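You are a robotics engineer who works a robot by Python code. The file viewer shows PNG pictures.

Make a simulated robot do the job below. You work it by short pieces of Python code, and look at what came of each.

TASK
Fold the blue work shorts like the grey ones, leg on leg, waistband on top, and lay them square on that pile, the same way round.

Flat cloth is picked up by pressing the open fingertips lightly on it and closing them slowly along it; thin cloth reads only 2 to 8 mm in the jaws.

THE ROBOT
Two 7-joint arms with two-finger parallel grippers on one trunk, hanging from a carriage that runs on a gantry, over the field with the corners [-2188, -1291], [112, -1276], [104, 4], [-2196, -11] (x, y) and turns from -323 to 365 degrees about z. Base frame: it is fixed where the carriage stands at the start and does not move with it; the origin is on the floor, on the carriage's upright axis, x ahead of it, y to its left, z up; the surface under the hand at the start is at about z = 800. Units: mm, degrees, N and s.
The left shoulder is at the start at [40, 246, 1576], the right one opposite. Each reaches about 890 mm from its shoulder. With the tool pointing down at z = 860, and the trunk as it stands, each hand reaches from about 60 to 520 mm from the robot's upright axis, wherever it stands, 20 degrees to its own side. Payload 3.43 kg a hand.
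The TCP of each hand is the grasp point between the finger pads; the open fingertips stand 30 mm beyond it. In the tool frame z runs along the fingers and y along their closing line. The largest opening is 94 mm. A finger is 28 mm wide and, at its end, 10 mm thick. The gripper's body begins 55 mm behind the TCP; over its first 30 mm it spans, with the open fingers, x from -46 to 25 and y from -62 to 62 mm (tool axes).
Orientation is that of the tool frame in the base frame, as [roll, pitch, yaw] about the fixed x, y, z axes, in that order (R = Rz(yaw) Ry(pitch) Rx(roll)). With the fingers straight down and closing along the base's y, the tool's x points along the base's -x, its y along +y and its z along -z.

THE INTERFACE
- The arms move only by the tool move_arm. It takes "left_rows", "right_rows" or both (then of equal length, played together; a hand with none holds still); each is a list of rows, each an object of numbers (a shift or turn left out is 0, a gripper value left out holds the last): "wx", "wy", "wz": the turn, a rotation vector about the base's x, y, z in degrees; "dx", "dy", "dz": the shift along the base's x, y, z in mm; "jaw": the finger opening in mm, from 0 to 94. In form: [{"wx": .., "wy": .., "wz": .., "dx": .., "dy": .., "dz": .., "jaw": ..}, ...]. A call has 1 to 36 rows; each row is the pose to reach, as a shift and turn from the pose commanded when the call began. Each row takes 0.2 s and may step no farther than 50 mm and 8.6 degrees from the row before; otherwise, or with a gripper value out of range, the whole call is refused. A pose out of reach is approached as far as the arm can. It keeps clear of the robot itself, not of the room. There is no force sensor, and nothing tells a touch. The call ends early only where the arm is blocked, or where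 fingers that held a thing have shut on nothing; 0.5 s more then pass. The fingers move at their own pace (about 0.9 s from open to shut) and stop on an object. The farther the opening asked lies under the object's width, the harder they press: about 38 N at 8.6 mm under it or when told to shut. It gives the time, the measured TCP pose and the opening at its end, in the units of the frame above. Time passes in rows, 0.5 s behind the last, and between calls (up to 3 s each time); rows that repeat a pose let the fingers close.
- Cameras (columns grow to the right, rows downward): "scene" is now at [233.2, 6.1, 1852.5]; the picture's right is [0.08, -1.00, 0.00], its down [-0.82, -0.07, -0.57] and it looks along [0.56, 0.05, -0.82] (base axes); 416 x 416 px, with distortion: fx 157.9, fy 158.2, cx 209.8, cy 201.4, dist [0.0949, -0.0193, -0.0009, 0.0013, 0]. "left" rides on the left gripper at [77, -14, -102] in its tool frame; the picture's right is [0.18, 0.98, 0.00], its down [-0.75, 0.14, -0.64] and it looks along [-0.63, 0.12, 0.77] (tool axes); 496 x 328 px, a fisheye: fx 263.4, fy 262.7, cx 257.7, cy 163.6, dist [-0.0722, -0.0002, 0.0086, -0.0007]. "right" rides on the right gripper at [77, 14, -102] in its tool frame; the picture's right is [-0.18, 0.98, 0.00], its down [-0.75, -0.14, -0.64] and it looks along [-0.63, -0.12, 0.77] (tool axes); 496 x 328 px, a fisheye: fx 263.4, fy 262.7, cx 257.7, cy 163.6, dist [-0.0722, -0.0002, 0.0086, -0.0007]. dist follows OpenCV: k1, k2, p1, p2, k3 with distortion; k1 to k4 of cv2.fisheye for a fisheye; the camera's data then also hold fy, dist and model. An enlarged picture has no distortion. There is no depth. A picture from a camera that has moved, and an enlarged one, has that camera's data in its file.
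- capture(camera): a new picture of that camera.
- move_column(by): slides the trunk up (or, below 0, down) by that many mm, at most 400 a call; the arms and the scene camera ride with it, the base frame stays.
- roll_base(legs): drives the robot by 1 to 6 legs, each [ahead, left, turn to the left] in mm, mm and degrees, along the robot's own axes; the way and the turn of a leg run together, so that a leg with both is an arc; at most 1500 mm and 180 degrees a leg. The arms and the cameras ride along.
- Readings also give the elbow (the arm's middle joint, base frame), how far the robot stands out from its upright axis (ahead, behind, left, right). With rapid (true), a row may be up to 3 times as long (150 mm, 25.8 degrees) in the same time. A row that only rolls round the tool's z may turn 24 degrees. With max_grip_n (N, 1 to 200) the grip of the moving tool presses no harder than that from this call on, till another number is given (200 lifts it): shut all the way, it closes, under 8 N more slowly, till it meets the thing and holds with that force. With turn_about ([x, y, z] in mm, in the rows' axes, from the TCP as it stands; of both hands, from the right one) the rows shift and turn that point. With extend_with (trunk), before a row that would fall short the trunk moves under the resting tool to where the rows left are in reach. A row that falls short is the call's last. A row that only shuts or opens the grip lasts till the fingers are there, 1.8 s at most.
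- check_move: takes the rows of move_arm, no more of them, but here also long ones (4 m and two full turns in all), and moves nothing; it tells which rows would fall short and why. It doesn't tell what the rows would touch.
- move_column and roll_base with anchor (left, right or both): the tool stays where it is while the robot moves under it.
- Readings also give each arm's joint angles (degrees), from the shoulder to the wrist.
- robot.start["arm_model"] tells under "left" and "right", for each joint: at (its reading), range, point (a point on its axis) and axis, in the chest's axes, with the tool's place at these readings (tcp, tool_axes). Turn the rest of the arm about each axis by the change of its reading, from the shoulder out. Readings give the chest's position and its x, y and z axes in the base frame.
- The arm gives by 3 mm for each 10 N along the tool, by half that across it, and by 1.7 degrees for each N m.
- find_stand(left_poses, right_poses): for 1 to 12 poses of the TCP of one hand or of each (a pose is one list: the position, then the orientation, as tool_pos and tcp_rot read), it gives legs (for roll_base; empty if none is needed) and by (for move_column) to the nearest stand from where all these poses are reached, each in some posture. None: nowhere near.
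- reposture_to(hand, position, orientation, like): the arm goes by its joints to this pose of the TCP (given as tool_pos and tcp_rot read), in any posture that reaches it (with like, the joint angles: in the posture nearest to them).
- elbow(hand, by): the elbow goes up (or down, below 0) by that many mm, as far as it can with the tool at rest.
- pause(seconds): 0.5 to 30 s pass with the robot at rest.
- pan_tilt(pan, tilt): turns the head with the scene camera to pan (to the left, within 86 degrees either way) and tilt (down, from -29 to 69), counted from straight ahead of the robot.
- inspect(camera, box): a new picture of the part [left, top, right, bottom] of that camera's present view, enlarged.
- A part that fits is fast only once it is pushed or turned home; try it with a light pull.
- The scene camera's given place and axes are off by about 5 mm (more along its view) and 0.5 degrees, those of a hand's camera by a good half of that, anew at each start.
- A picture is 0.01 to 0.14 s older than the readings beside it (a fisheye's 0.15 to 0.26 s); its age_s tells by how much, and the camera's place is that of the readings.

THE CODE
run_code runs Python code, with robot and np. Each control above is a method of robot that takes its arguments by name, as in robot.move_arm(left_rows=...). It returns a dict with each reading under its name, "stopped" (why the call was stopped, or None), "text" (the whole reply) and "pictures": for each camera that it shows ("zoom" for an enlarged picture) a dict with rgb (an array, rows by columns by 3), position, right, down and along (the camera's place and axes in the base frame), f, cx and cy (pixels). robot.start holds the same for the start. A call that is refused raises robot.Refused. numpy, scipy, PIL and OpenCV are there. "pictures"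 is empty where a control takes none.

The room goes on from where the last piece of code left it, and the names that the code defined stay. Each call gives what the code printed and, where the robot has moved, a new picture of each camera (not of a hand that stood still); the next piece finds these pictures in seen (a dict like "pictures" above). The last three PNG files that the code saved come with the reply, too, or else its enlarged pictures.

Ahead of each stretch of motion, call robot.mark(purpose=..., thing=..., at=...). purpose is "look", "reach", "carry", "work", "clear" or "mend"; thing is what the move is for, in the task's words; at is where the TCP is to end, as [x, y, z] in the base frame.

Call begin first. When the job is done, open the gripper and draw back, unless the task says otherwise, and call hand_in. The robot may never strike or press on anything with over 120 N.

Request:
begin()

```text
The code runs in /workdir/runs/start0.
t: 0.0
left_tool_pos: [269.6, 174.1, 1135.2]
left_tcp_rot: [180.0, 0.0, -179.9]
left_width: 94.0
left_joint angles: [-24.1, 7.2, -15.8, 131.1, -0.3, -106.0, 17.6]
left_elbow: [-70.0, 280.0, 1255.0]
right_tool_pos: [574.2, -129.1, 1060.8]
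right_tcp_rot: [-180.0, 0.0, 180.0]
right_width: 94.0
right_joint angles: [27.4, -6.1, -11.4, 60.6, 3.9, -88.6, 8.9]
right_elbow: [222.0, -204.0, 1291.0]
trunk travel left (down, up): [-729.0, 52.0]
robot x, y, heading: [-1.5, 2.0, 0.0]
stands out: [620.0, 140.0, 340.0, 310.0]
chest position: [-0.0, 0.1, 1575.5]
chest axes: [[1.0, 0.0, 0.0], [0.0, 1.0, 0.0], [0.0, 0.0, 1.0]]
head pan, tilt: [4.7, 55.6]
at 0 s; pictures: scene, right, left
```

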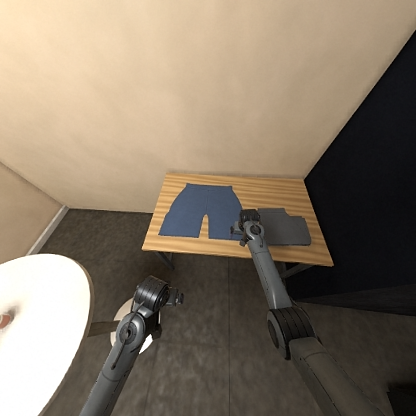

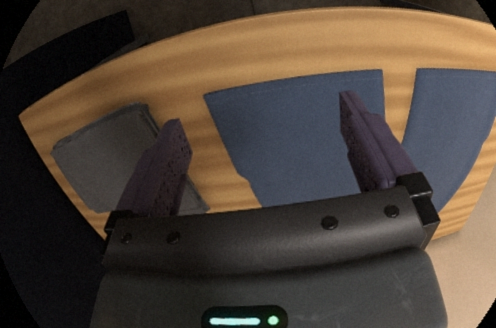

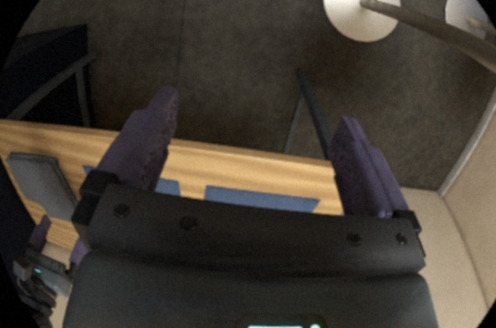

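```python
print(robot.start.keys())
for k,v in robot.start['pictures'].items():
    print(k,{a:(b if a!='rgb' else b.shape) for a,b in v.items()})
print(robot.start['arm_model'])
z1=robot.inspect(camera='scene',box=[135,140,335,300])
z2=robot.inspect(camera='scene',box=[150,165,260,255])
z3=robot.inspect(camera='scene',box=[235,185,335,270])
for z in (z1,z2,z3):
    v=z['pictures']['zoom'];print({a:(b if a!='rgb' else b.shape) for a,b in v.items()})
```

```text
dict_keys(['stopped', 'text', 't', 'left_tool_pos', 'left_tcp_rot', 'left_width', 'left_joint angles', 'left_elbow', 'right_tool_pos', 'right_tcp_rot', 'right_width', 'right_joint angles', 'right_elbow', 'trunk travel left (down, up)', 'robot x, y, heading', 'stands out', 'chest position', 'chest axes', 'head pan, tilt', 'pictures', 'arm_model'])
scene {'position': array([ 233.2,    6.1, 1852.5]), 'right': array([ 0.0823, -0.9966,  0.    ]), 'down': array([-0.8222, -0.0679, -0.5652]), 'along': array([ 0.5633,  0.0465, -0.825 ]), 'f': 157.9, 'cx': 209.8, 'cy': 201.4, 'fy': 158.2, 'dist': array([ 0.0949, -0.0193, -0.0009,  0.0013,  0.    ]), 'model': 'radial', 'age_s': 0.048, 'rgb': (416, 416, 3)}
right {'position': array([ 496.9, -114.3, 1163.7]), 'right': array([0.1836, 0.983 , 0.0013]), 'down': array([ 0.7532, -0.1415,  0.6425]), 'along': array([ 0.6317, -0.117 , -0.7663]), 'f': 263.4, 'cx': 257.7, 'cy': 163.6, 'fy': 262.7, 'dist': array([-0.0722, -0.0002,  0.0086, -0.0007]), 'model': 'fisheye', 'age_s': 0.217, 'rgb': (328, 496, 3)}
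left {'position': array([ 193.1,  159.3, 1237.3]), 'right': array([-0.1856,  0.9826,  0.0015]), 'down': array([0.7529, 0.1412, 0.6428]), 'along': array([ 0.6315,  0.1204, -0.766 ]), 'f': 263.4, 'cx': 257.7, 'cy': 163.6, 'fy': 262.7, 'dist': array([-0.0722, -0.0002,  0.0086, -0.0007]), 'model': 'fisheye', 'age_s': 0.249, 'rgb': (328, 496, 3)}
{'left': {'at': [-24.07, 7.17, -15.77, 131.11, -0.31, -106.04, 17.64], 'range': [[-66.0, 170.0], [-23.0, 147.0], [-147.0, 147.0], [2.0, 144.0], [-84.0, 84.0], [-115.0, 115.0], [-172.0, 172.0]], 'point': [[40.0, 173.2, 0.0], [40.0, 246.2, 0.0], [-1.1, 258.9, -92.1], [-70.0, 280.1, -320.1], [198.0, 196.7, -271.9], [269.6, 174.0, -250.3], [269.6, 174.0, -305.3]], 'axis': [[0.0, -1.0, 0.0], [0.9131, 0.0, -0.4078], [0.4046, -0.1249, 0.9059], [-0.2971, -0.9548, 0.0011], [-0.2638, 0.0831, 0.961], [-0.3021, -0.9533, -0.0004], [-0.0004, -0.0004, 1.0]], 'slides': [False, False, False, False, False, False, False], 'tcp': [269.6, 174.1, -440.3], 'tool_axes': [[-1.0, -0.0009, -0.0004], [-0.0009, 1.0, 0.0004], [0.0004, 0.0004, -1.0]]}, 'right': {'at': [27.37, -6.08, -11.37, 60.59, 3.94, -88.55, 8.95], 'range': [[-66.0, 170.0], [-23.0, 147.0], [-147.0, 147.0], [2.0, 144.0], [-84.0, 84.0], [-115.0, 115.0], [-172.0, 172.0]], 'point': [[40.0, -173.2, 0.0], [40.0, -246.2, 0.0], [86.5, -235.4, -89.7], [221.8, -204.1, -284.5], [496.9, -141.2, -322.7], [574.1, -129.1, -324.7], [574.1, -129.1, -379.7]], 'axis': [[0.0, -1.0, 0.0], [-0.888, 0.0, -0.4598], [0.4572, 0.106, -0.883], [0.2228, -0.9749, -0.0016], [-0.0245, -0.0039, -0.9997], [0.1554, -0.9879, 0.0001], [0.0005, 0.0, -1.0]], 'slides': [False, False, False, False, False, False, False], 'tcp': [574.2, -129.1, -514.7], 'tool_axes': [[-1.0, 0.0001, -0.0005], [0.0001, 1.0, 0.0], [0.0005, 0.0, -1.0]]}}
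{'position': array([ 233.2,    6.1, 1852.5]), 'right': array([ 0.0823, -0.9966,  0.    ]), 'down': array([-0.8222, -0.0679, -0.5652]), 'along': array([ 0.5633,  0.0465, -0.825 ]), 'f': 341.2, 'cx': 158.5, 'cy': 170.0, 'age_s': 0.048, 'rgb': (416, 416, 3)}
{'position': array([ 233.2,    6.1, 1852.5]), 'right': array([ 0.0823, -0.9966,  0.    ]), 'down': array([-0.8222, -0.0679, -0.5652]), 'along': array([ 0.5633,  0.0465, -0.825 ]), 'f': 604.1, 'cx': 226.0, 'cy': 175.7, 'age_s': 0.048, 'rgb': (416, 416, 3)}
{'position': array([ 233.2,    6.1, 1852.5]), 'right': array([ 0.0823, -0.9966,  0.    ]), 'down': array([-0.8222, -0.0679, -0.5652]), 'along': array([ 0.5633,  0.0465, -0.825 ]), 'f': 696.4, 'cx': -108.9, 'cy': 95.6, 'age_s': 0.048, 'rgb': (416, 416, 3)}
at 0 s; pictures: 002_zoom.png, 003_zoom.png, 004_zoom.png
```

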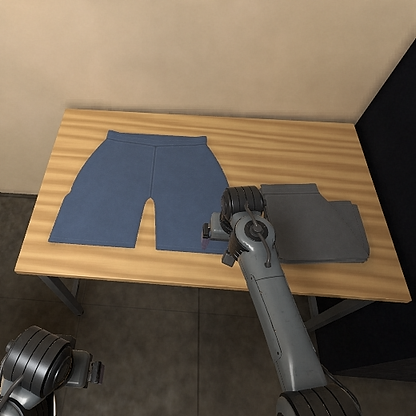

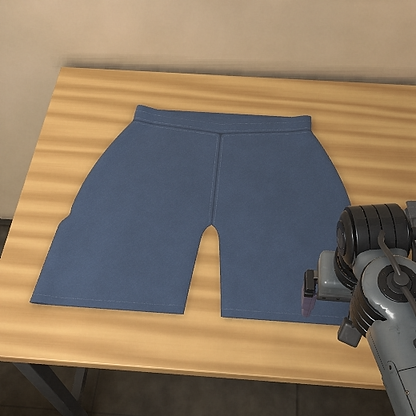

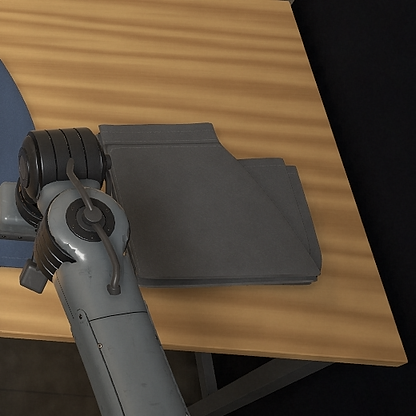

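```python
import cv2
from PIL import Image
def proj(p,P):
    P=np.atleast_2d(np.asarray(P,float)); d=P-p['position']
    X=d@p['right'];Y=d@p['down'];Z=d@p['along']
    fx=p['f'];fy=p.get('fy',fx);m=p.get('model')
    if m=='fisheye':
        r=np.hypot(X,Y);th=np.arctan2(r,Z);k=p['dist']
        td=th*(1+k[0]*th**2+k[1]*th**4+k[2]*th**6+k[3]*th**8)
        s=td/np.maximum(r,1e-9);x=X*s;y=Y*s
    else:
        x=X/Z;y=Y/Z
        if m=='radial':
            k1,k2,p1,p2,k3=p['dist'];r2=x*x+y*y;c=1+k1*r2+k2*r2**2+k3*r2**3
            x,y=x*c+2*p1*x*y+p2*(r2+2*x*x),y*c+p1*(r2+2*y*y)+2*p2*x*y
    return np.c_[fx*x+p['cx'],fy*y+p['cy']]
def ray(p,u,v):
    fx=p['f'];fy=p.get('fy',fx);m=p.get('model')
    K=np.array([[fx,0,p['cx']],[0,fy,p['cy']],[0,0,1.]]);pt=np.array([[[u,v]]],float)
    if m=='fisheye': x,y=cv2.fisheye.undistortPoints(pt,K,np.array(p['dist'],float))[0,0]
    elif m=='radial': x,y=cv2.undistortPoints(pt,K,np.array(p['dist'],float))[0,0]
    else: x,y=(u-p['cx'])/fx,(v-p['cy'])/fy
    d=x*p['right']+y*p['down']+p['along'];return d/np.linalg.norm(d)
def onz(p,u,v,z):
    d=ray(p,u,v);o=p['position'];return o+d*(z-o[2])/d[2]
def tri(obs):
    A=np.zeros((3,3));b=np.zeros(3);L=[]
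    for p,u,v in obs:
        d=ray(p,u,v);M=np.eye(3)-np.outer(d,d);A+=M;b+=M@p['position'];L.append((M,p['position']))
    X=np.linalg.solve(A,b);return X,[round(float(np.linalg.norm(M@(X-o))),1) for M,o in L]
def top(p,z,x0,x1,y0,y1,s=1.0,grid=50,gain=1.0,name=None):
    xs=np.arange(x1,x0,-1/s);ys=np.arange(y1,y0,-1/s)
    YY,XX=np.meshgrid(ys,xs);P=np.c_[XX.ravel(),YY.ravel(),np.full(XX.size,z)]
    uv=proj(p,P).astype(np.float32)
    im=cv2.remap(np.ascontiguousarray(p['rgb']),uv[:,0].reshape(XX.shape),uv[:,1].reshape(XX.shape),cv2.INTER_CUBIC)
    im=np.clip(im.astype(float)*gain,0,255).astype(np.uint8)
    if grid:
        ov=im.copy()
        for x in range(int(np.ceil(x0/grid))*grid,int(x1)+1,grid):
            r=int(round((x1-x)*s));cv2.line(ov,(0,r),(im.shape[1],r),(255,255,255),1)
        for y in range(int(np.ceil(y0/grid))*grid,int(y1)+1,grid):
            c=int(round((y1-y)*s));cv2.line(ov,(c,0),(c,im.shape[0]),(255,255,255),1)
        im=cv2.addWeighted(im,0.8,ov,0.2,0)
        for x in range(int(np.ceil(x0/grid))*grid,int(x1)+1,grid):
            cv2.putText(im,str(x),(2,int((x1-x)*s)-2),0,0.38,(255,255,0),1)
        for y in range(int(np.ceil(y0/grid))*grid,int(y1)+1,grid):
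            cv2.putText(im,str(y),(int((y1-y)*s)+2,11),0,0.38,(255,255,0),1)
    if name: Image.fromarray(im).save(name)
    return im
def big(p,name,s=2,gain=1.0,box=None):
    im=p['rgb']
    if box: im=im[box[1]:box[3],box[0]:box[2]]
    im=cv2.resize(np.ascontiguousarray(im),None,fx=s,fy=s,interpolation=cv2.INTER_CUBIC)
    Image.fromarray(np.clip(im.astype(float)*gain,0,255).astype(np.uint8)).save(name)
zg=robot.inspect(camera='scene',box=[248,192,318,262])['pictures']['zoom']
big(zg,'g.png',2,1.8)
zr=robot.inspect(camera='right',box=[40,80,220,240])['pictures']['zoom']
big(zr,'gr.png',2,1.8)
top(z1['pictures']['zoom'],800,500,1250,-700,450,s=1.0,name='top.png');
```

```text
at 0 s; pictures: g.png, gr.png, top.png
```

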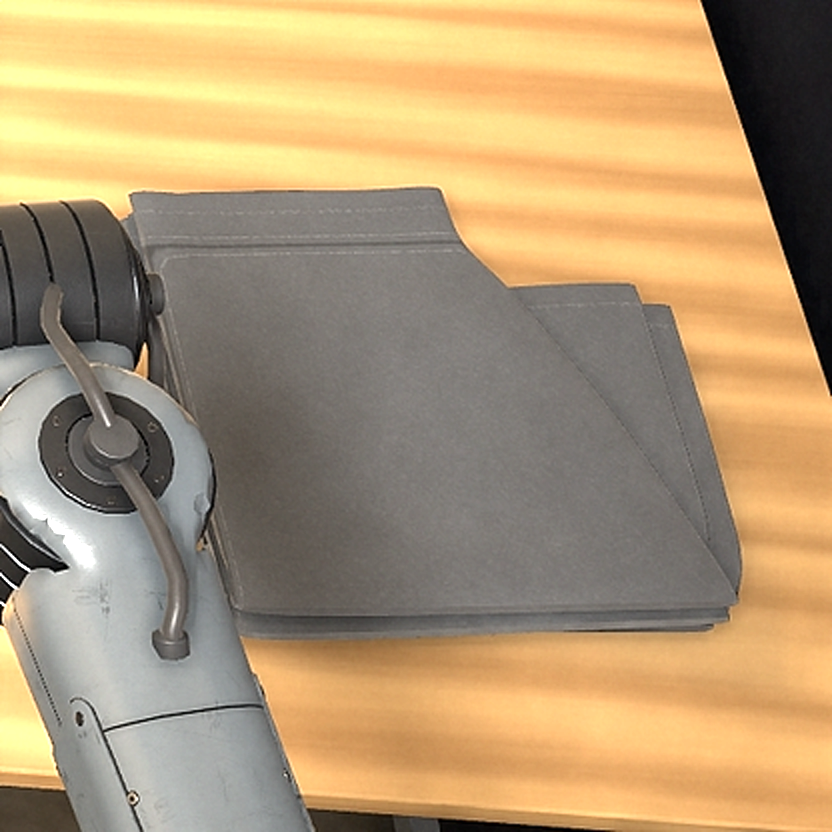

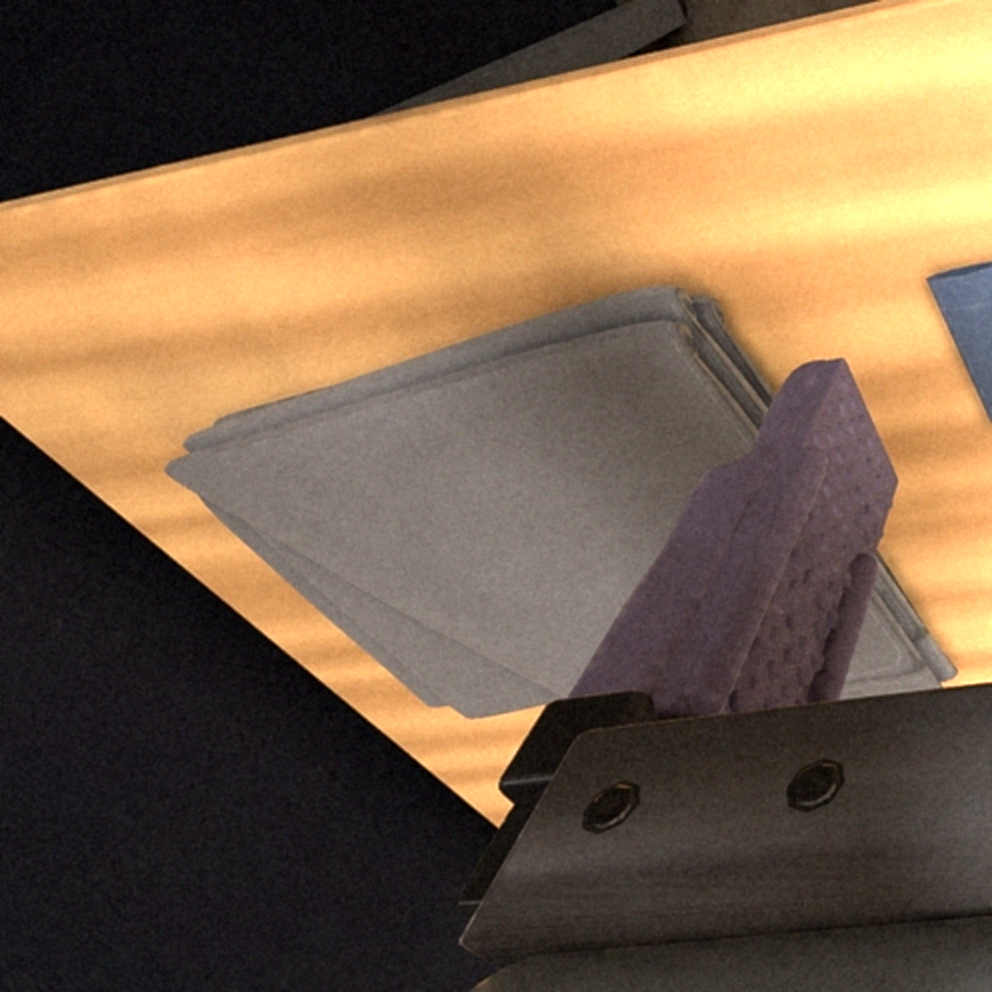

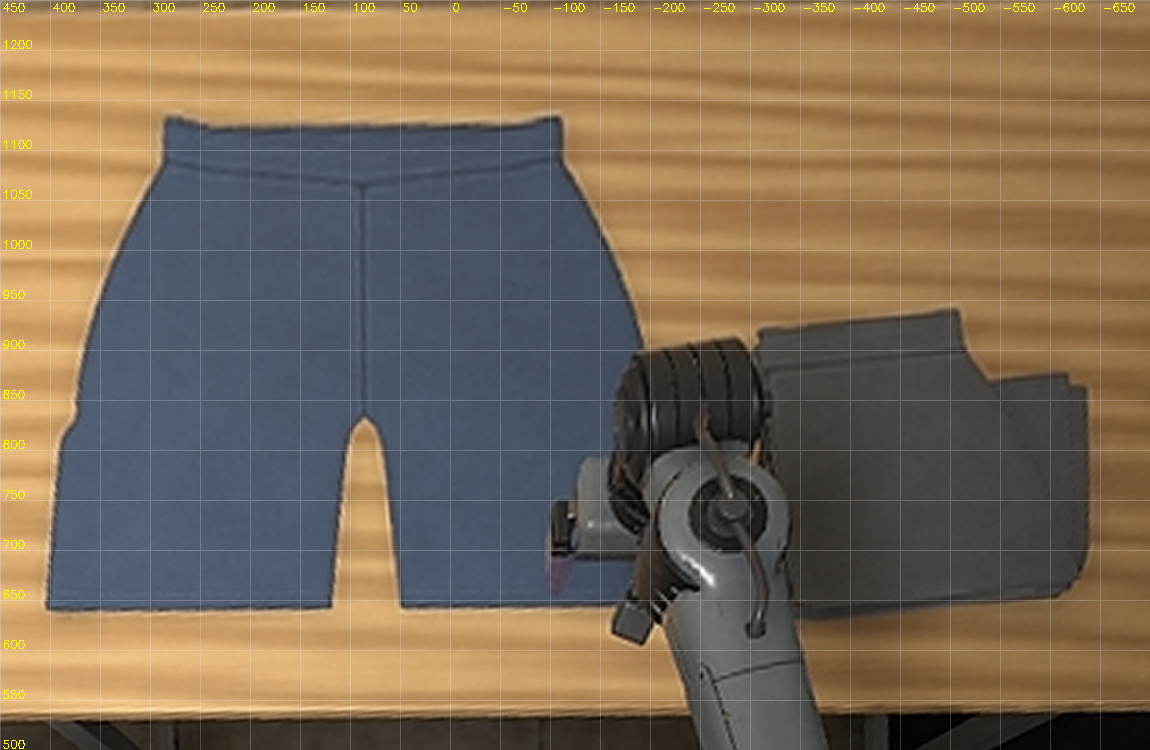

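```python
def zoom(cam,box): return robot.inspect(camera=cam,box=box)['pictures']['zoom']
za=zoom('scene',[172,165,242,235]); big(za,'a.png',2,1.5)
zb=zoom('scene',[150,190,220,260]); big(zb,'b.png',2,1.5)
zc=zoom('right',[330,30,450,130]); big(zc,'c.png',2,1.5)
for v in (za,zb,zc,zg,zr): print(v['rgb'].shape,v['f'])
```

```text
(416, 416, 3) 942.1
(416, 416, 3) 948.2
(496, 496, 3) 582.5
(416, 416, 3) 955.5
(496, 496, 3) 436.9
at 0 s; pictures: a.png, b.png, c.png
```

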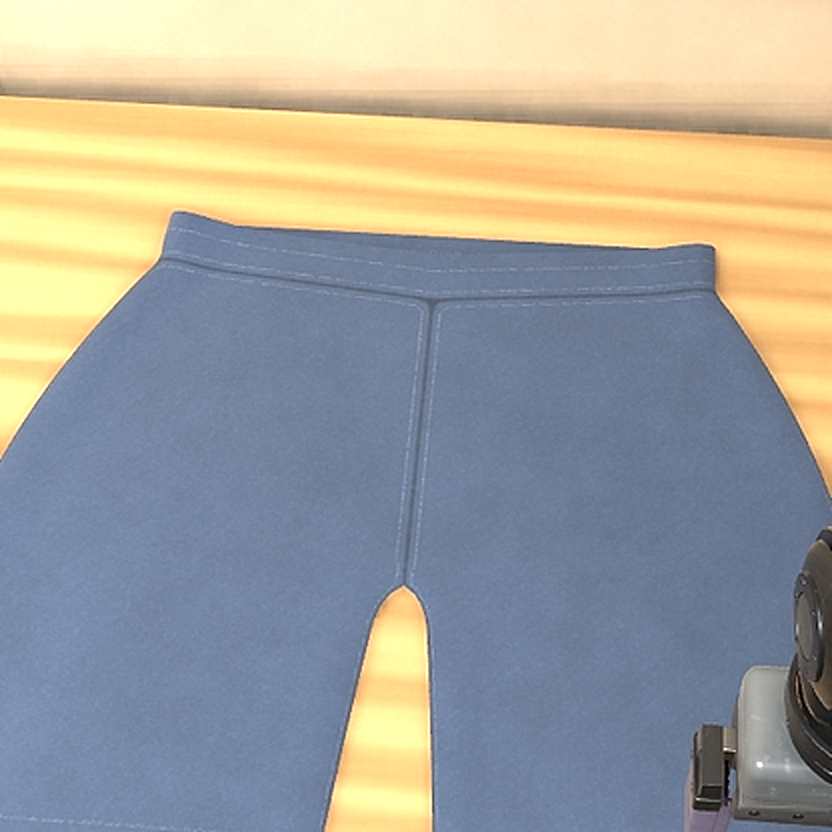

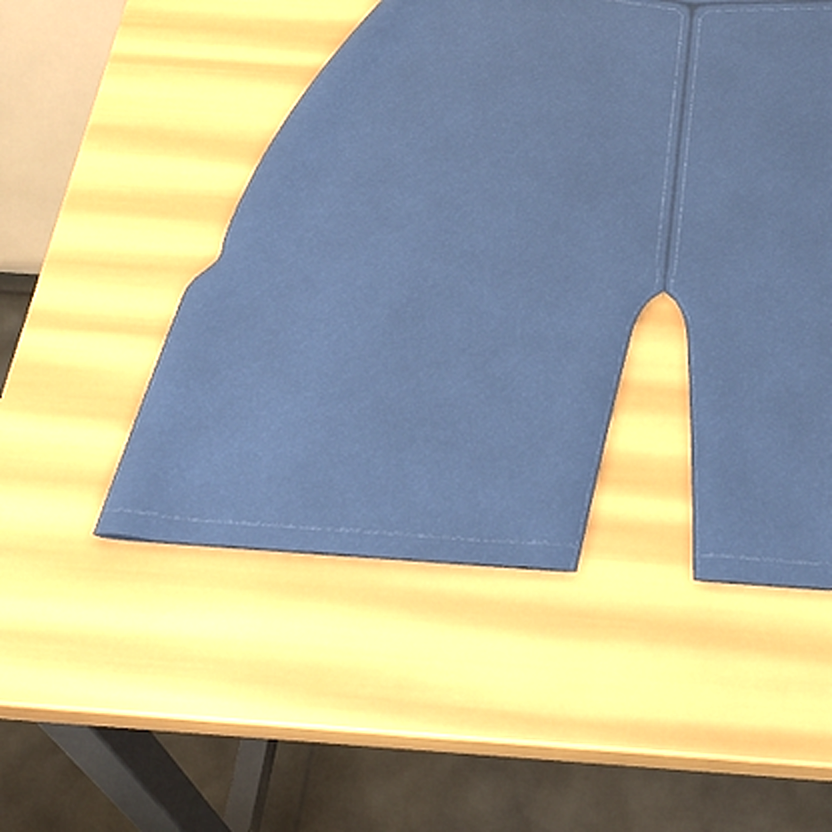

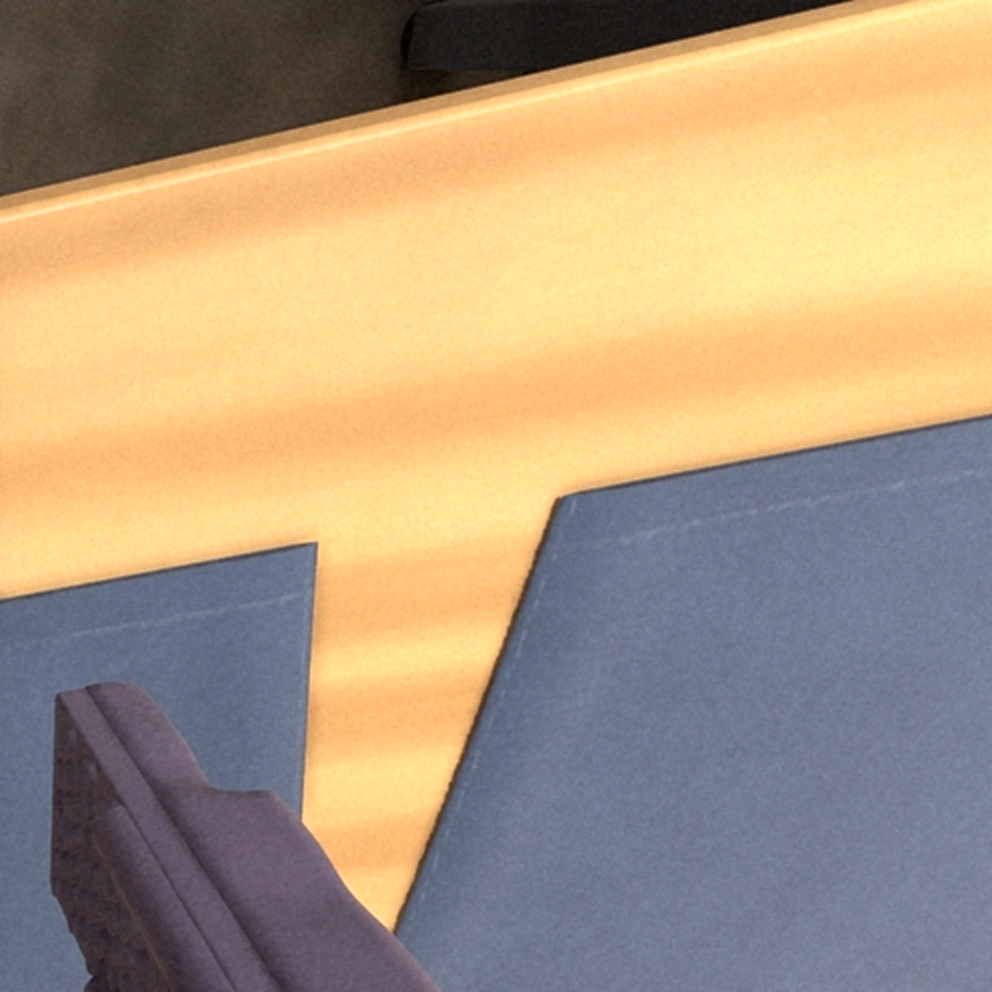

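```python
def h(u,v,s=2): return ((u+.5)/s-.5,(v+.5)/s-.5)
S=robot.start['pictures']
print('inner hem L',tri([(zb,*h(577,571)),(zc,*h(559,497))]))
print('inner hem R',tri([(zb,*h(695,580)),(zc,*h(317,543))]))
print('grey near-right top',tri([(zg,*h(737,600)),(zr,*h(167,467))]))
print('grey near-right 2',tri([(zg,*h(730,620)),(zr,*h(185,443))]))
print('grey hem top',tri([(zg,*h(636,285)),(zr,*h(470,716))]))
print('grey hem low',tri([(zg,*h(671,305)),(zr,*h(432,706))]))
print('grey waist left',tri([(zg,*h(131,192)),(zr,*h(945,700))]))
print('grey near-left',tri([(zg,*h(237,610)),(zr,*h(680,322))]))
Z3=z3['pictures']['zoom'];Z1=z1['pictures']['zoom']
print('table near right',tri([(Z3,407,362),(S['right'],19,117)]))
for n,(u,v) in dict(NL=(15,271),FL=(64,109),FR=(355,124),NR=(411,300)).items(): print(n,onz(Z1,u,v,800).round())
print('lamp base',onz(S['scene'],135,327,20).round(), onz(S['left'],362,5,20).round())
for z in (1200,1300,1400,1500,1600): print(z,[onz(S['scene'],u,v,z).round()[:2] for u,v in ((5,320),(50,254),(90,300),(80,350),(45,410))])
big(S['scene'],'a.png',2,2.0)
zl=zoom('left',[300,0,496,200]); big(zl,'b.png',2,1.5)
zq=zoom('scene',[260,150,416,416]); big(zq,'c.png',2,3.5)
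```

```text
inner hem L (array([635.75426736, 115.7669173 , 814.66409449]), [0.5, 0.5])
inner hem R (array([633.46823776,  47.56203361, 821.40355514]), [0.7, 0.7])
grey near-right top (array([ 662.54459647, -615.48965592,  821.87748803]), [0.6, 0.6])
grey near-right 2 (array([ 658.93192945, -619.46530645,  803.93702583]), [0.5, 0.5])
grey hem top (array([ 871.18376155, -611.2673366 ,  812.63426048]), [2.3, 2.3])
grey hem low (array([ 859.4007818 , -630.68650516,  810.94525919]), [2.1, 2.1])
grey waist left (array([ 909.86605592, -303.06350185,  816.46091601]), [1.1, 1.1])
grey near-left (array([ 643.6632638 , -344.60176876,  801.05848164]), [1.0, 1.0])
table near right (array([ 553.91712354, -736.19610343,  775.97266554]), [0.5, 0.5])
NL [536. 479. 800.]
FL [1233.  493.  800.]
FR [1247. -722.  800.]
NR [ 548. -719.  800.]
lamp base [100. 655.  20.] [143. 653.  20.]
1200 [array([183., 639.]), array([383., 637.]), array([246., 411.]), array([129., 375.]), array([ 19., 400.])]
1300 [array([191., 542.]), array([360., 540.]), array([244., 349.]), array([145., 318.]), array([ 52., 340.])]
1400 [array([199., 445.]), array([337., 444.]), array([242., 287.]), array([161., 262.]), array([ 85., 280.])]
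1500 [array([206., 348.]), array([314., 347.]), array([240., 225.]), array([177., 205.]), array([118., 219.])]
1600 [array([214., 251.]), array([291., 250.]), array([238., 163.]), array([193., 149.]), array([150., 159.])]
at 0 s; pictures: a.png, b.png, c.png
```

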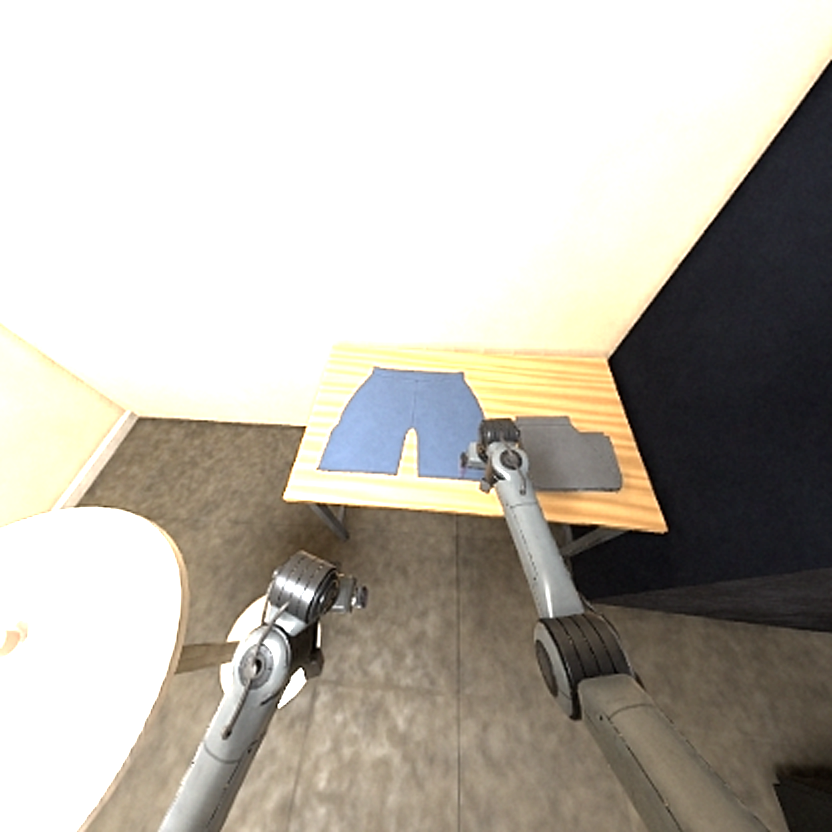

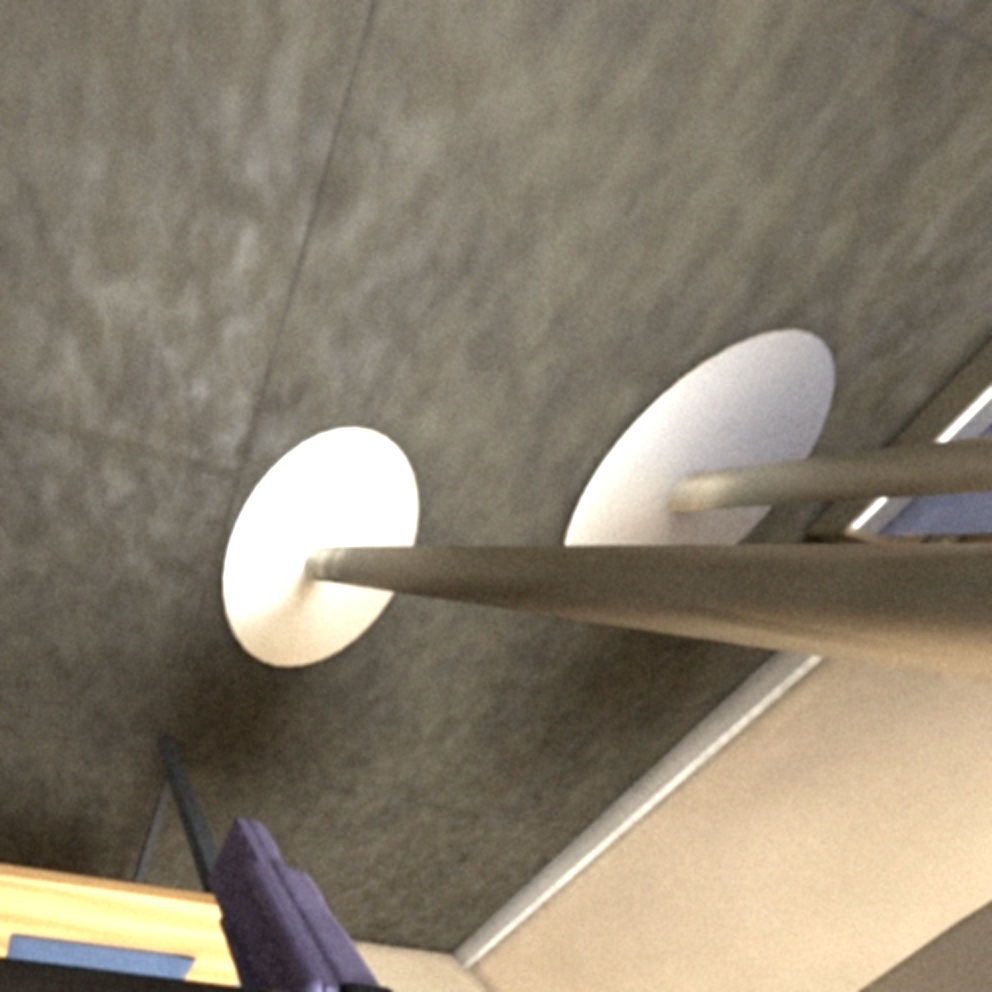

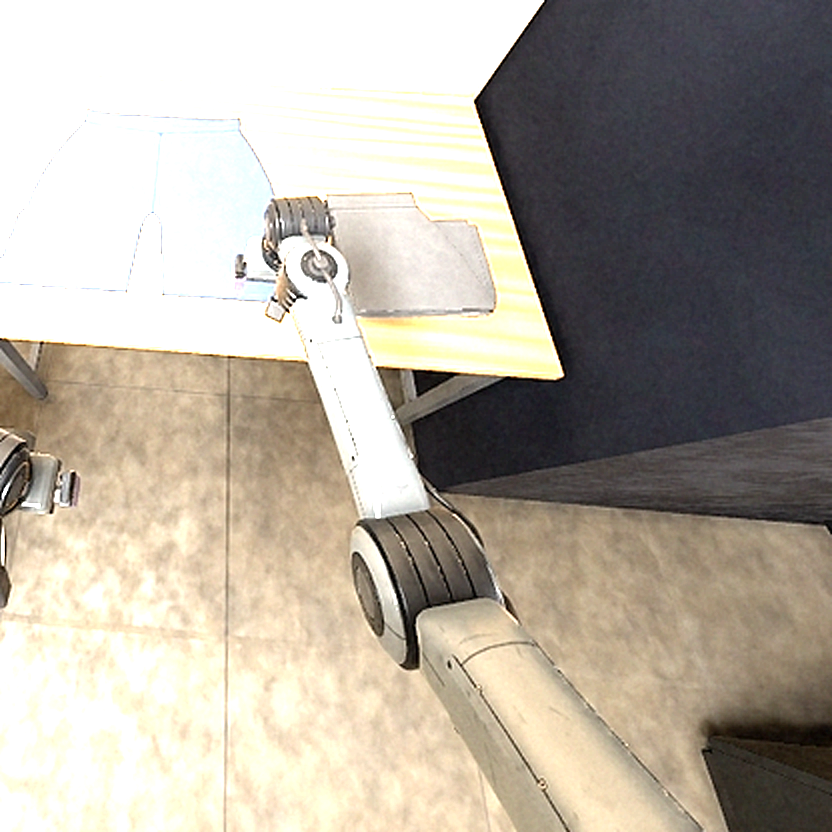

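```python
for n,(u,v) in dict(corner=(435,490),f2=(828,523),side=(412,400),box=(706,750)).items(): print(n,onz(zq,*h(u,v),0).round())
print('lamp foot',onz(zl,*h(315,563),25).round(), 'second',onz(zl,*h(680,492),25).round())
d=ray(zl,*h(980,605));print('pole dir',d,zl['position'])
from scipy.optimize import least_squares
def ray2(p,u,v):
    d0=ray(p,u,v)
    f=lambda a:(proj(p,p['position']+p['along']+a[0]*p['right']+a[1]*p['down'])[0]-[u,v])
    a=least_squares(f,[(u-p['cx'])/p['f']*.9,(v-p['cy'])/p['f']*.9]).x
    d=p['along']+a[0]*p['right']+a[1]*p['down'];return d/np.linalg.norm(d)
rim=[(0,527),(50,511),(100,506),(150,518),(180,550),(189,600),(182,655),(160,712),(125,770),(85,828)]
D=[ray2(S['scene'],*h(*r)) for r in rim];o=S['scene']['position']
for z in (1100,1200,1300,1400):
    Q=np.array([o+d*(z-o[2])/d[2] for d in D])[:,:2]
    r=least_squares(lambda a:np.hypot(*(Q-a[:2]).T)-a[2],[150,600,200]);print(z,r.x.round(),np.abs(r.fun).max().round())
d=ray2(S['scene'],*h(12,636));print([ (o+d*(z-o[2])/d[2]).round() for z in (1100,1200,1300)])
zs=zoom('scene',[0,240,176,416]);big(zs,'a.png',2,0.9)
zl2=zoom('left',[380,60,496,328]); big(zl2,'b.png',2,1.3)
```

```text
corner [ 418. -782.    0.]
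f2 [  428. -1897.     0.]
side [ 668. -758.    0.]
box [  -78. -1324.     0.]
lamp foot [127. 658.  25.] second [-120. 1346.   25.]
pole dir [-0.11809769  0.85991634 -0.49658516] [ 193.1  159.3 1237.3]
1100 [116. 727. 299.] 5.0
1200 [131. 631. 259.] 4.0
1300 [147. 535. 220.] 4.0
1400 [163. 439. 180.] 3.0
[array([ 182.,  738., 1100.]), array([ 189.,  641., 1200.]), array([ 196.,  544., 1300.])]
at 0 s; pictures: a.png, b.png
```

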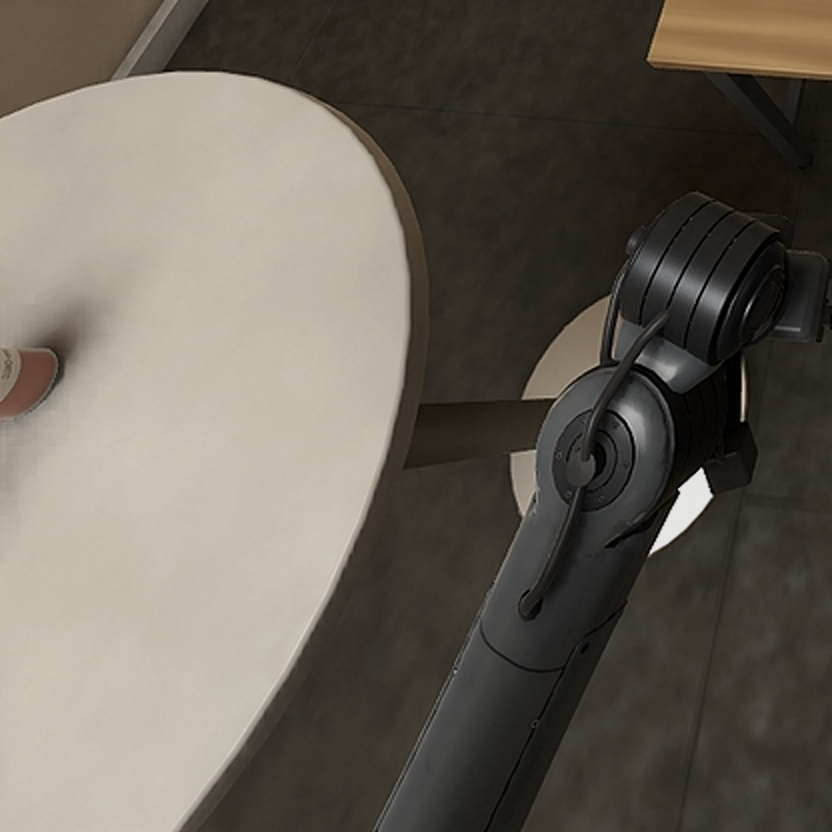

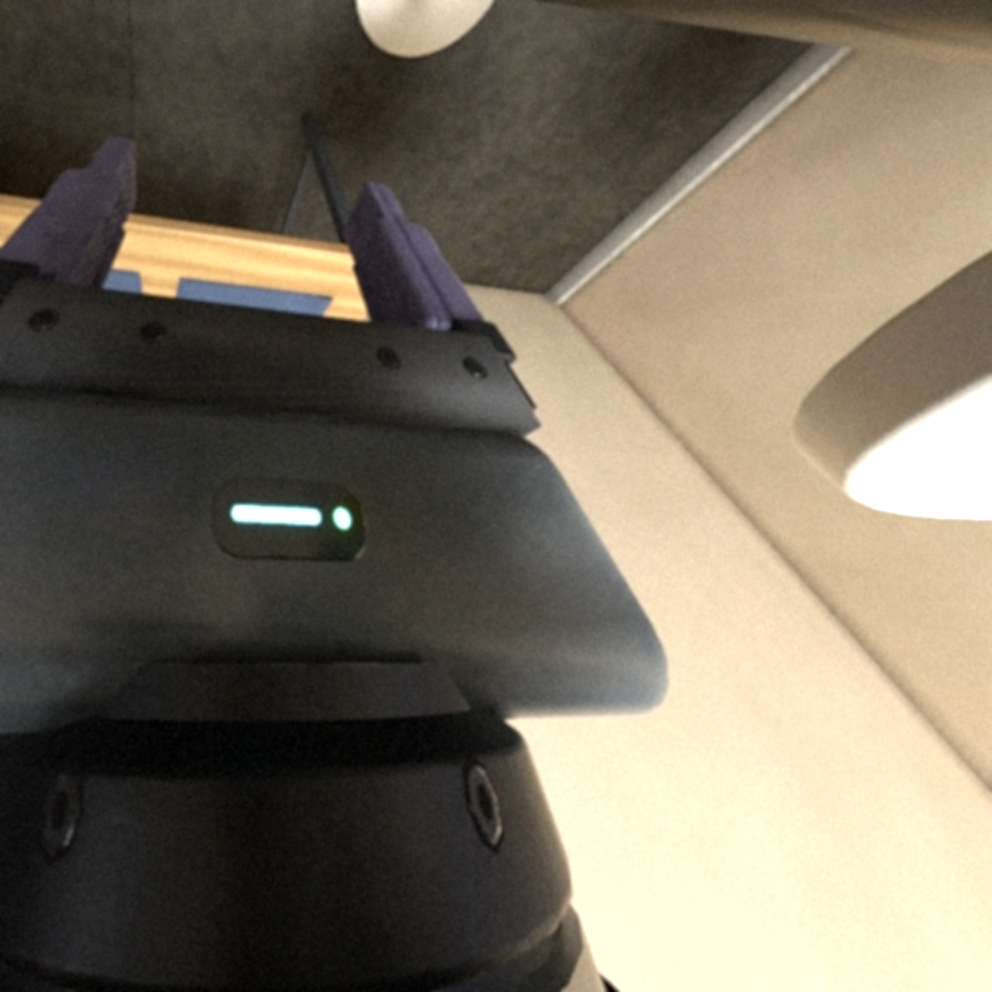

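```python
zd=zoom('left',[150,130,340,240]); big(zd,'a.png',2,1.5)
ze=zoom('right',[180,50,290,160]); big(ze,'b.png',2,1.5)
print(zd['rgb'].shape)
r=robot.check_move(left_rows=[dict(dx=300,dy=100,dz=-300)])
print(r)
```

```text
(496, 496, 3)
{'stopped': None, 'text': 'left hand would fall short: row 1 (row 1: the arm is stretched; short by 63.0 mm and 0.0 degrees; the last pose is in reach with the trunk moved by -200.0 mm; with extend_with the robot looks for a place from which the rows are in reach)', 'left hand would fall short': 'row 1 (row 1: the arm is stretched; short by 63.0 mm and 0.0 degrees; the last pose is in reach with the trunk moved by -200.0 mm; with extend_with the robot looks for a place from which the rows are in reach)', 'pictures': {}}
at 0 s; pictures: scene, a.png, b.png
```

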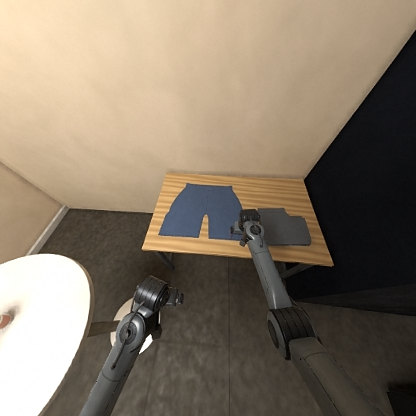

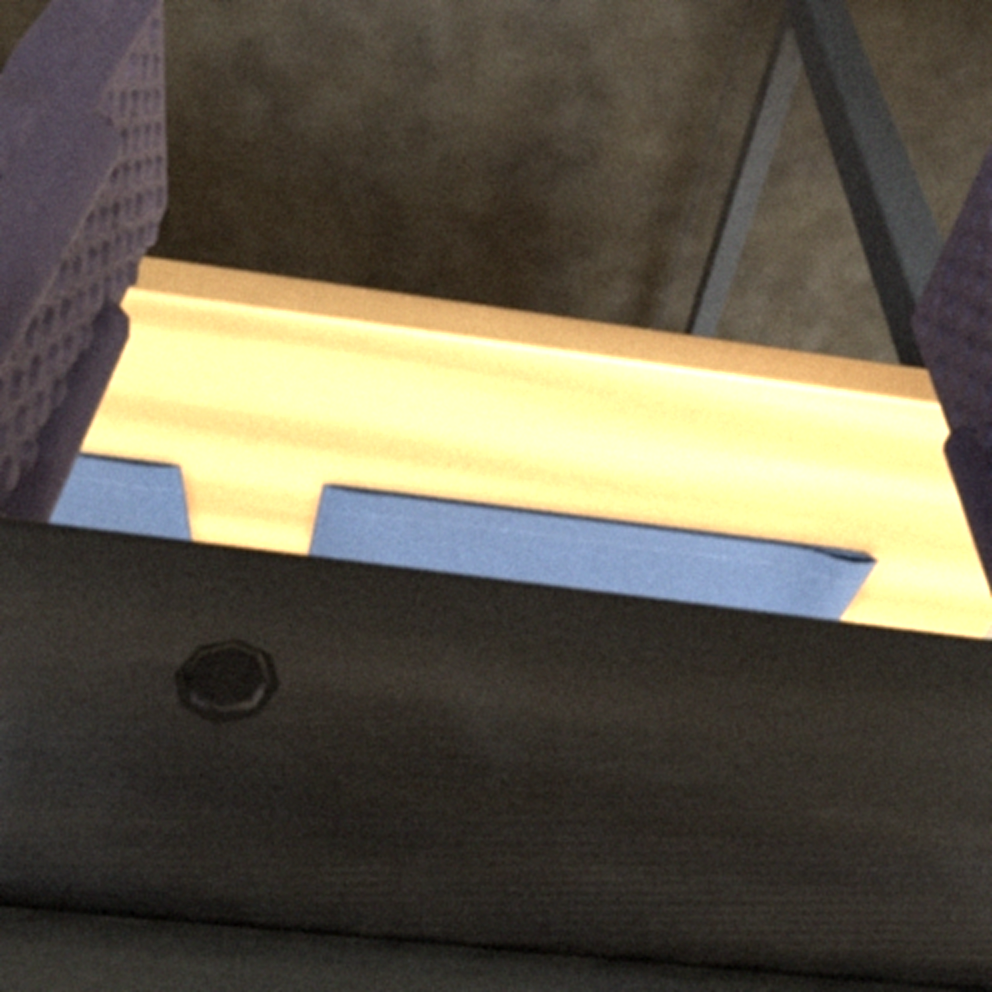

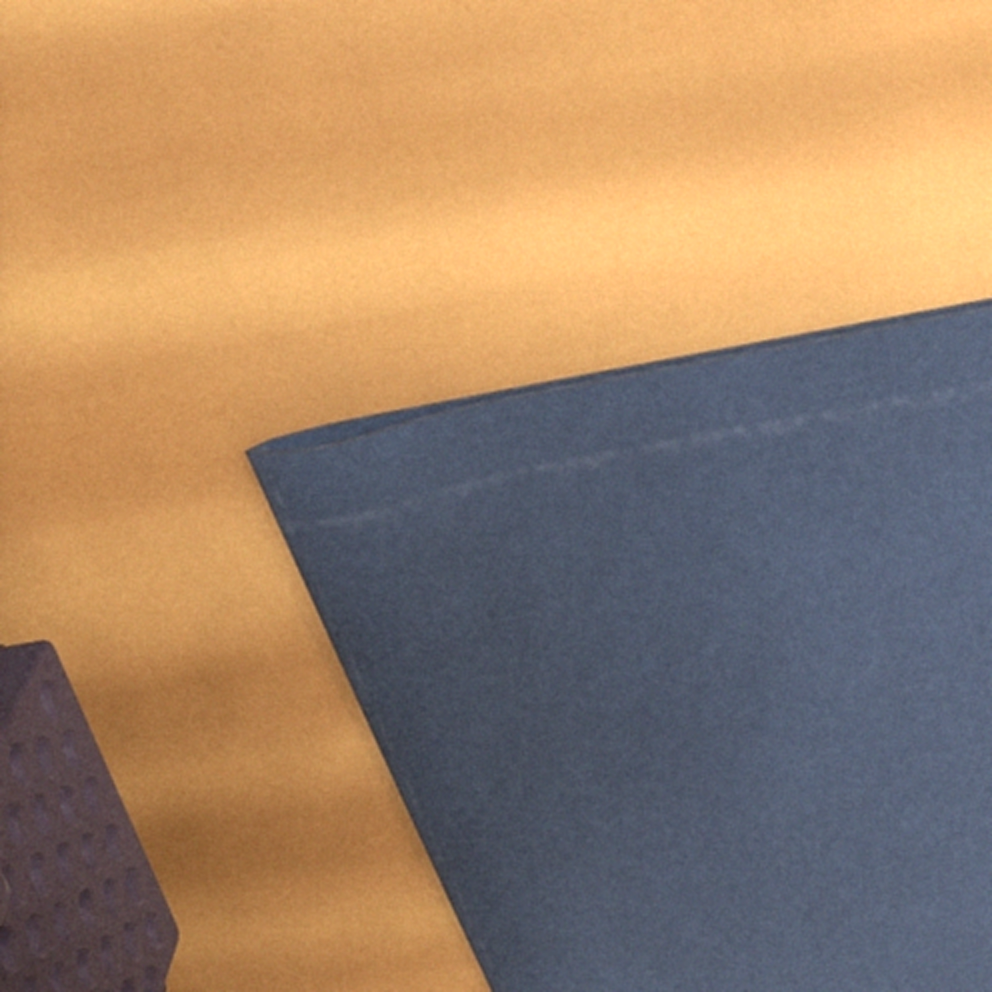

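```python
print(tri([(zd,*h(325,486)),(zc,*h(559,497))]))
print(tri([(zd,*h(178,465)),(zc,*h(317,543))]))
print(tri([(zd,*h(325,486)),(zc,*h(559,497)),(zb,*h(577,571))]))
print(tri([(zd,*h(875,559)),(zb,*h(95,535))]))
print('R outer hem',onz(ze,*h(246,452),802))
for n,(p,u,v) in dict(Lhem=(zb,95,535),Lin=(zb,577,571),Rin=(zb,695,580),crotch=(zb,665,292),WL=(za,175,212),WR=(za,712,245),WLb=(za,161,261),WRb=(za,716,291),WC=(za,432,301)).items(): print(n,onz(p,*h(u,v),802).round(1))
from scipy.spatial.transform import Rotation as Ro
AM=robot.start['arm_model']
def rot(a,t):
    a=np.asarray(a,float);a=a/np.linalg.norm(a);K=np.array([[0,-a[2],a[1]],[a[2],0,-a[0]],[-a[1],a[0],0]]);return np.eye(3)+np.sin(t)*K+(1-np.cos(t))*K@K
def fk(side,q):
    m=AM[side];R=np.eye(3);t=np.zeros(3);pts=[]
    for i in range(7):
        p=np.array(m['point'][i]);pts.append(R@p+t)
        Ri=rot(m['axis'][i],np.radians(q[i]-m['at'][i]));t=R@(p-Ri@p)+t;R=R@Ri
    return R@np.array(m['tcp'])+t,R@np.array(m['tool_axes']).T,np.array(pts)
def Rz(d): return rot([0,0,1],np.radians(d))
def Ry(d): return rot([0,1,0],np.radians(d))
def Rx(d): return rot([1,0,0],np.radians(d))
R0=np.diag([-1.,1,-1])
def ik(side,base,P,R,q0=None,marg=4,tries=6):
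    # base=(x,y,z,heading)
    B=Rz(base[3]);Pc=B.T@(np.array(P,float)-base[:3]);Rc=B.T@R
    rg=np.array(AM[side]['range']);lo=rg[:,0]+marg;hi=rg[:,1]-marg;lo[3]=12
    best=None;rs=np.random.RandomState(0)
    for k in range(tries):
        qs=np.clip(np.array(q0 if q0 is not None else AM['right']['at'],float),lo+.1,hi-.1);qi=qs if k==0 else lo+(hi-lo)*(.15+.7*rs.rand(7))
        def f(q):
            p,r,_=fk(side,q);return np.r_[p-Pc,Ro.from_matrix(r@Rc.T).as_rotvec()*300,(q-qs)*0.01]
        s=least_squares(f,qi,bounds=(lo,hi),max_nfev=80);e=np.linalg.norm(s.fun[:6])
        if best is None or e<best[0]-0.5: best=(e,s.x)
        if e<0.7: break
    pts=fk(side,best[1])[2]@B.T+base[:3]
    return round(best[0],1),best[1].round(),pts[3].round()
print(fk('left',AM['right']['at'])[0])
def tipP(tip,R): return np.array(tip,float)-30*R[:,2]
for drag in (100,150):
  for hd in (35,45,55):
    for zs_ in (1100,1250):
        b=np.array([105,0,zs_,hd],float)
        Rr=Ry(-35)@R0
        print(drag,hd,zs_,'R',ik('right',b,tipP([1100-drag,262,800],Rr),Rr,tries=3),'L',ik('left',b,tipP([665-drag,375,800],R0),R0,tries=3))
```

```text
(array([640.1209685 , 122.47963516, 803.71464334]), [0.7, 0.7])
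(array([638.55275486,  53.2667496 , 805.74809058]), [2.2, 2.2])
(array([639.11056682, 120.16236035, 805.10265171]), [2.2, 1.8, 3.4])
(array([636.47835152, 400.9931471 , 807.4640416 ]), [1.2, 1.2])
R outer hem [ 645.24647349 -227.36770588  802.        ]
Lhem [638.8 401.8 802. ]
Lin [640.1 117.1 802. ]
Rin [640.3  48.4 802. ]
crotch [829.4  84.  802. ]
WL [1129.6  282.5  802. ]
WR [1130.4 -110.9  802. ]
WLb [1082.7  284.9  802. ]
WRb [1087.9 -113.9  802. ]
WC [1062.2   87.   802. ]
[ 574.06713955  129.19212331 -514.72774658]
100 35 1100 R (np.float64(42.2), array([ 75.,   1., -25.,  12.,  -0., -56.,  47.]), array([ 550.,   17., 1038.])) L (np.float64(0.0), array([  97.,    3., -107.,   57.,  -80.,   15.,  109.]), array([ 281.,  408., 1135.]))
100 35 1250 R (np.float64(78.7), array([ 64.,   2., -30.,  12.,  -0., -44.,  53.]), array([ 536.,    5., 1124.])) L (np.float64(0.0), array([ 35., -12., -14.,  62.,  -9., -99.,  -7.]), array([216., 284., 997.]))
100 45 1100 R (np.float64(4.9), array([ 74.,  12., -22.,  12.,   0., -59.,  46.]), array([ 580.,   48., 1037.])) L (np.float64(0.1), array([  99.,  -19., -124.,   37.,  -74.,   34.,  103.]), array([ 274.,  327., 1133.]))
100 45 1250 R (np.float64(42.0), array([ 62.,  12., -25.,  12.,  -0., -45.,  53.]), array([ 565.,   34., 1120.])) L (np.float64(0.0), array([ 47., -19., -17.,  39., -32., -89.,  12.]), array([ 222.,  297., 1056.]))
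100 55 1100 R (np.float64(0.0), array([ 55.,  23.,  -6.,  44.,  18., -73.,  25.]), array([591.,  43., 944.])) L (np.float64(45.7), array([  97.,  -19., -108.,   44.,  -74.,   19.,  101.]), array([ 217.,  348., 1129.]))
100 55 1250 R (np.float64(8.1), array([ 60.,  21., -19.,  12.,   0., -47.,  52.]), array([ 590.,   65., 1116.])) L (np.float64(55.2), array([ 56., -19., -40.,  31., -65., -63.,  49.]), array([ 189.,  324., 1096.]))
150 35 1100 R (np.float64(7.3), array([ 75.,  -1., -27.,  12.,   0., -60.,  49.]), array([ 541.,   30., 1037.])) L (np.float64(0.0), array([  98.,   13., -104.,   76.,  -80.,   11.,  118.]), array([ 243.,  456., 1139.]))
150 35 1250 R (np.float64(44.3), array([ 63.,  -0., -32.,  12.,  -0., -47.,  57.]), array([ 526.,   16., 1121.])) L (np.float64(0.0), array([  26.,   -9.,  -14.,   77.,  -10., -104.,   -9.]), array([173., 271., 963.]))
150 45 1100 R (np.float64(0.0), array([ 57.,  11., -17.,  44.,  21., -74.,  28.]), array([559.,  23., 945.])) L (np.float64(0.0), array([  97.,   -3., -105.,   60.,  -80.,   14.,  108.]), array([ 231.,  404., 1136.]))
150 45 1250 R (np.float64(7.8), array([ 62.,   9., -28.,  12.,   0., -48.,  57.]), array([ 555.,   46., 1116.])) L (np.float64(0.0), array([  32.,  -16.,  -20.,   64.,  -12., -100.,   -8.]), array([171., 268., 992.]))
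150 55 1100 R (np.float64(0.0), array([ 45.,  23.,  -9.,  61.,  23., -82.,  26.]), array([575.,  17., 901.])) L (np.float64(8.4), array([  97.,  -19., -107.,   44.,  -80.,   18.,   99.]), array([ 217.,  348., 1127.]))
150 55 1250 R (np.float64(0.0), array([ 43.,  17.,  -5.,  41.,  20., -59.,  30.]), array([ 550.,   37., 1035.])) L (np.float64(19.7), array([ 59., -19., -42.,  28., -74., -62.,  57.]), array([ 193.,  328., 1107.]))
at 0 s; pictures: none, as the robot has not moved
```

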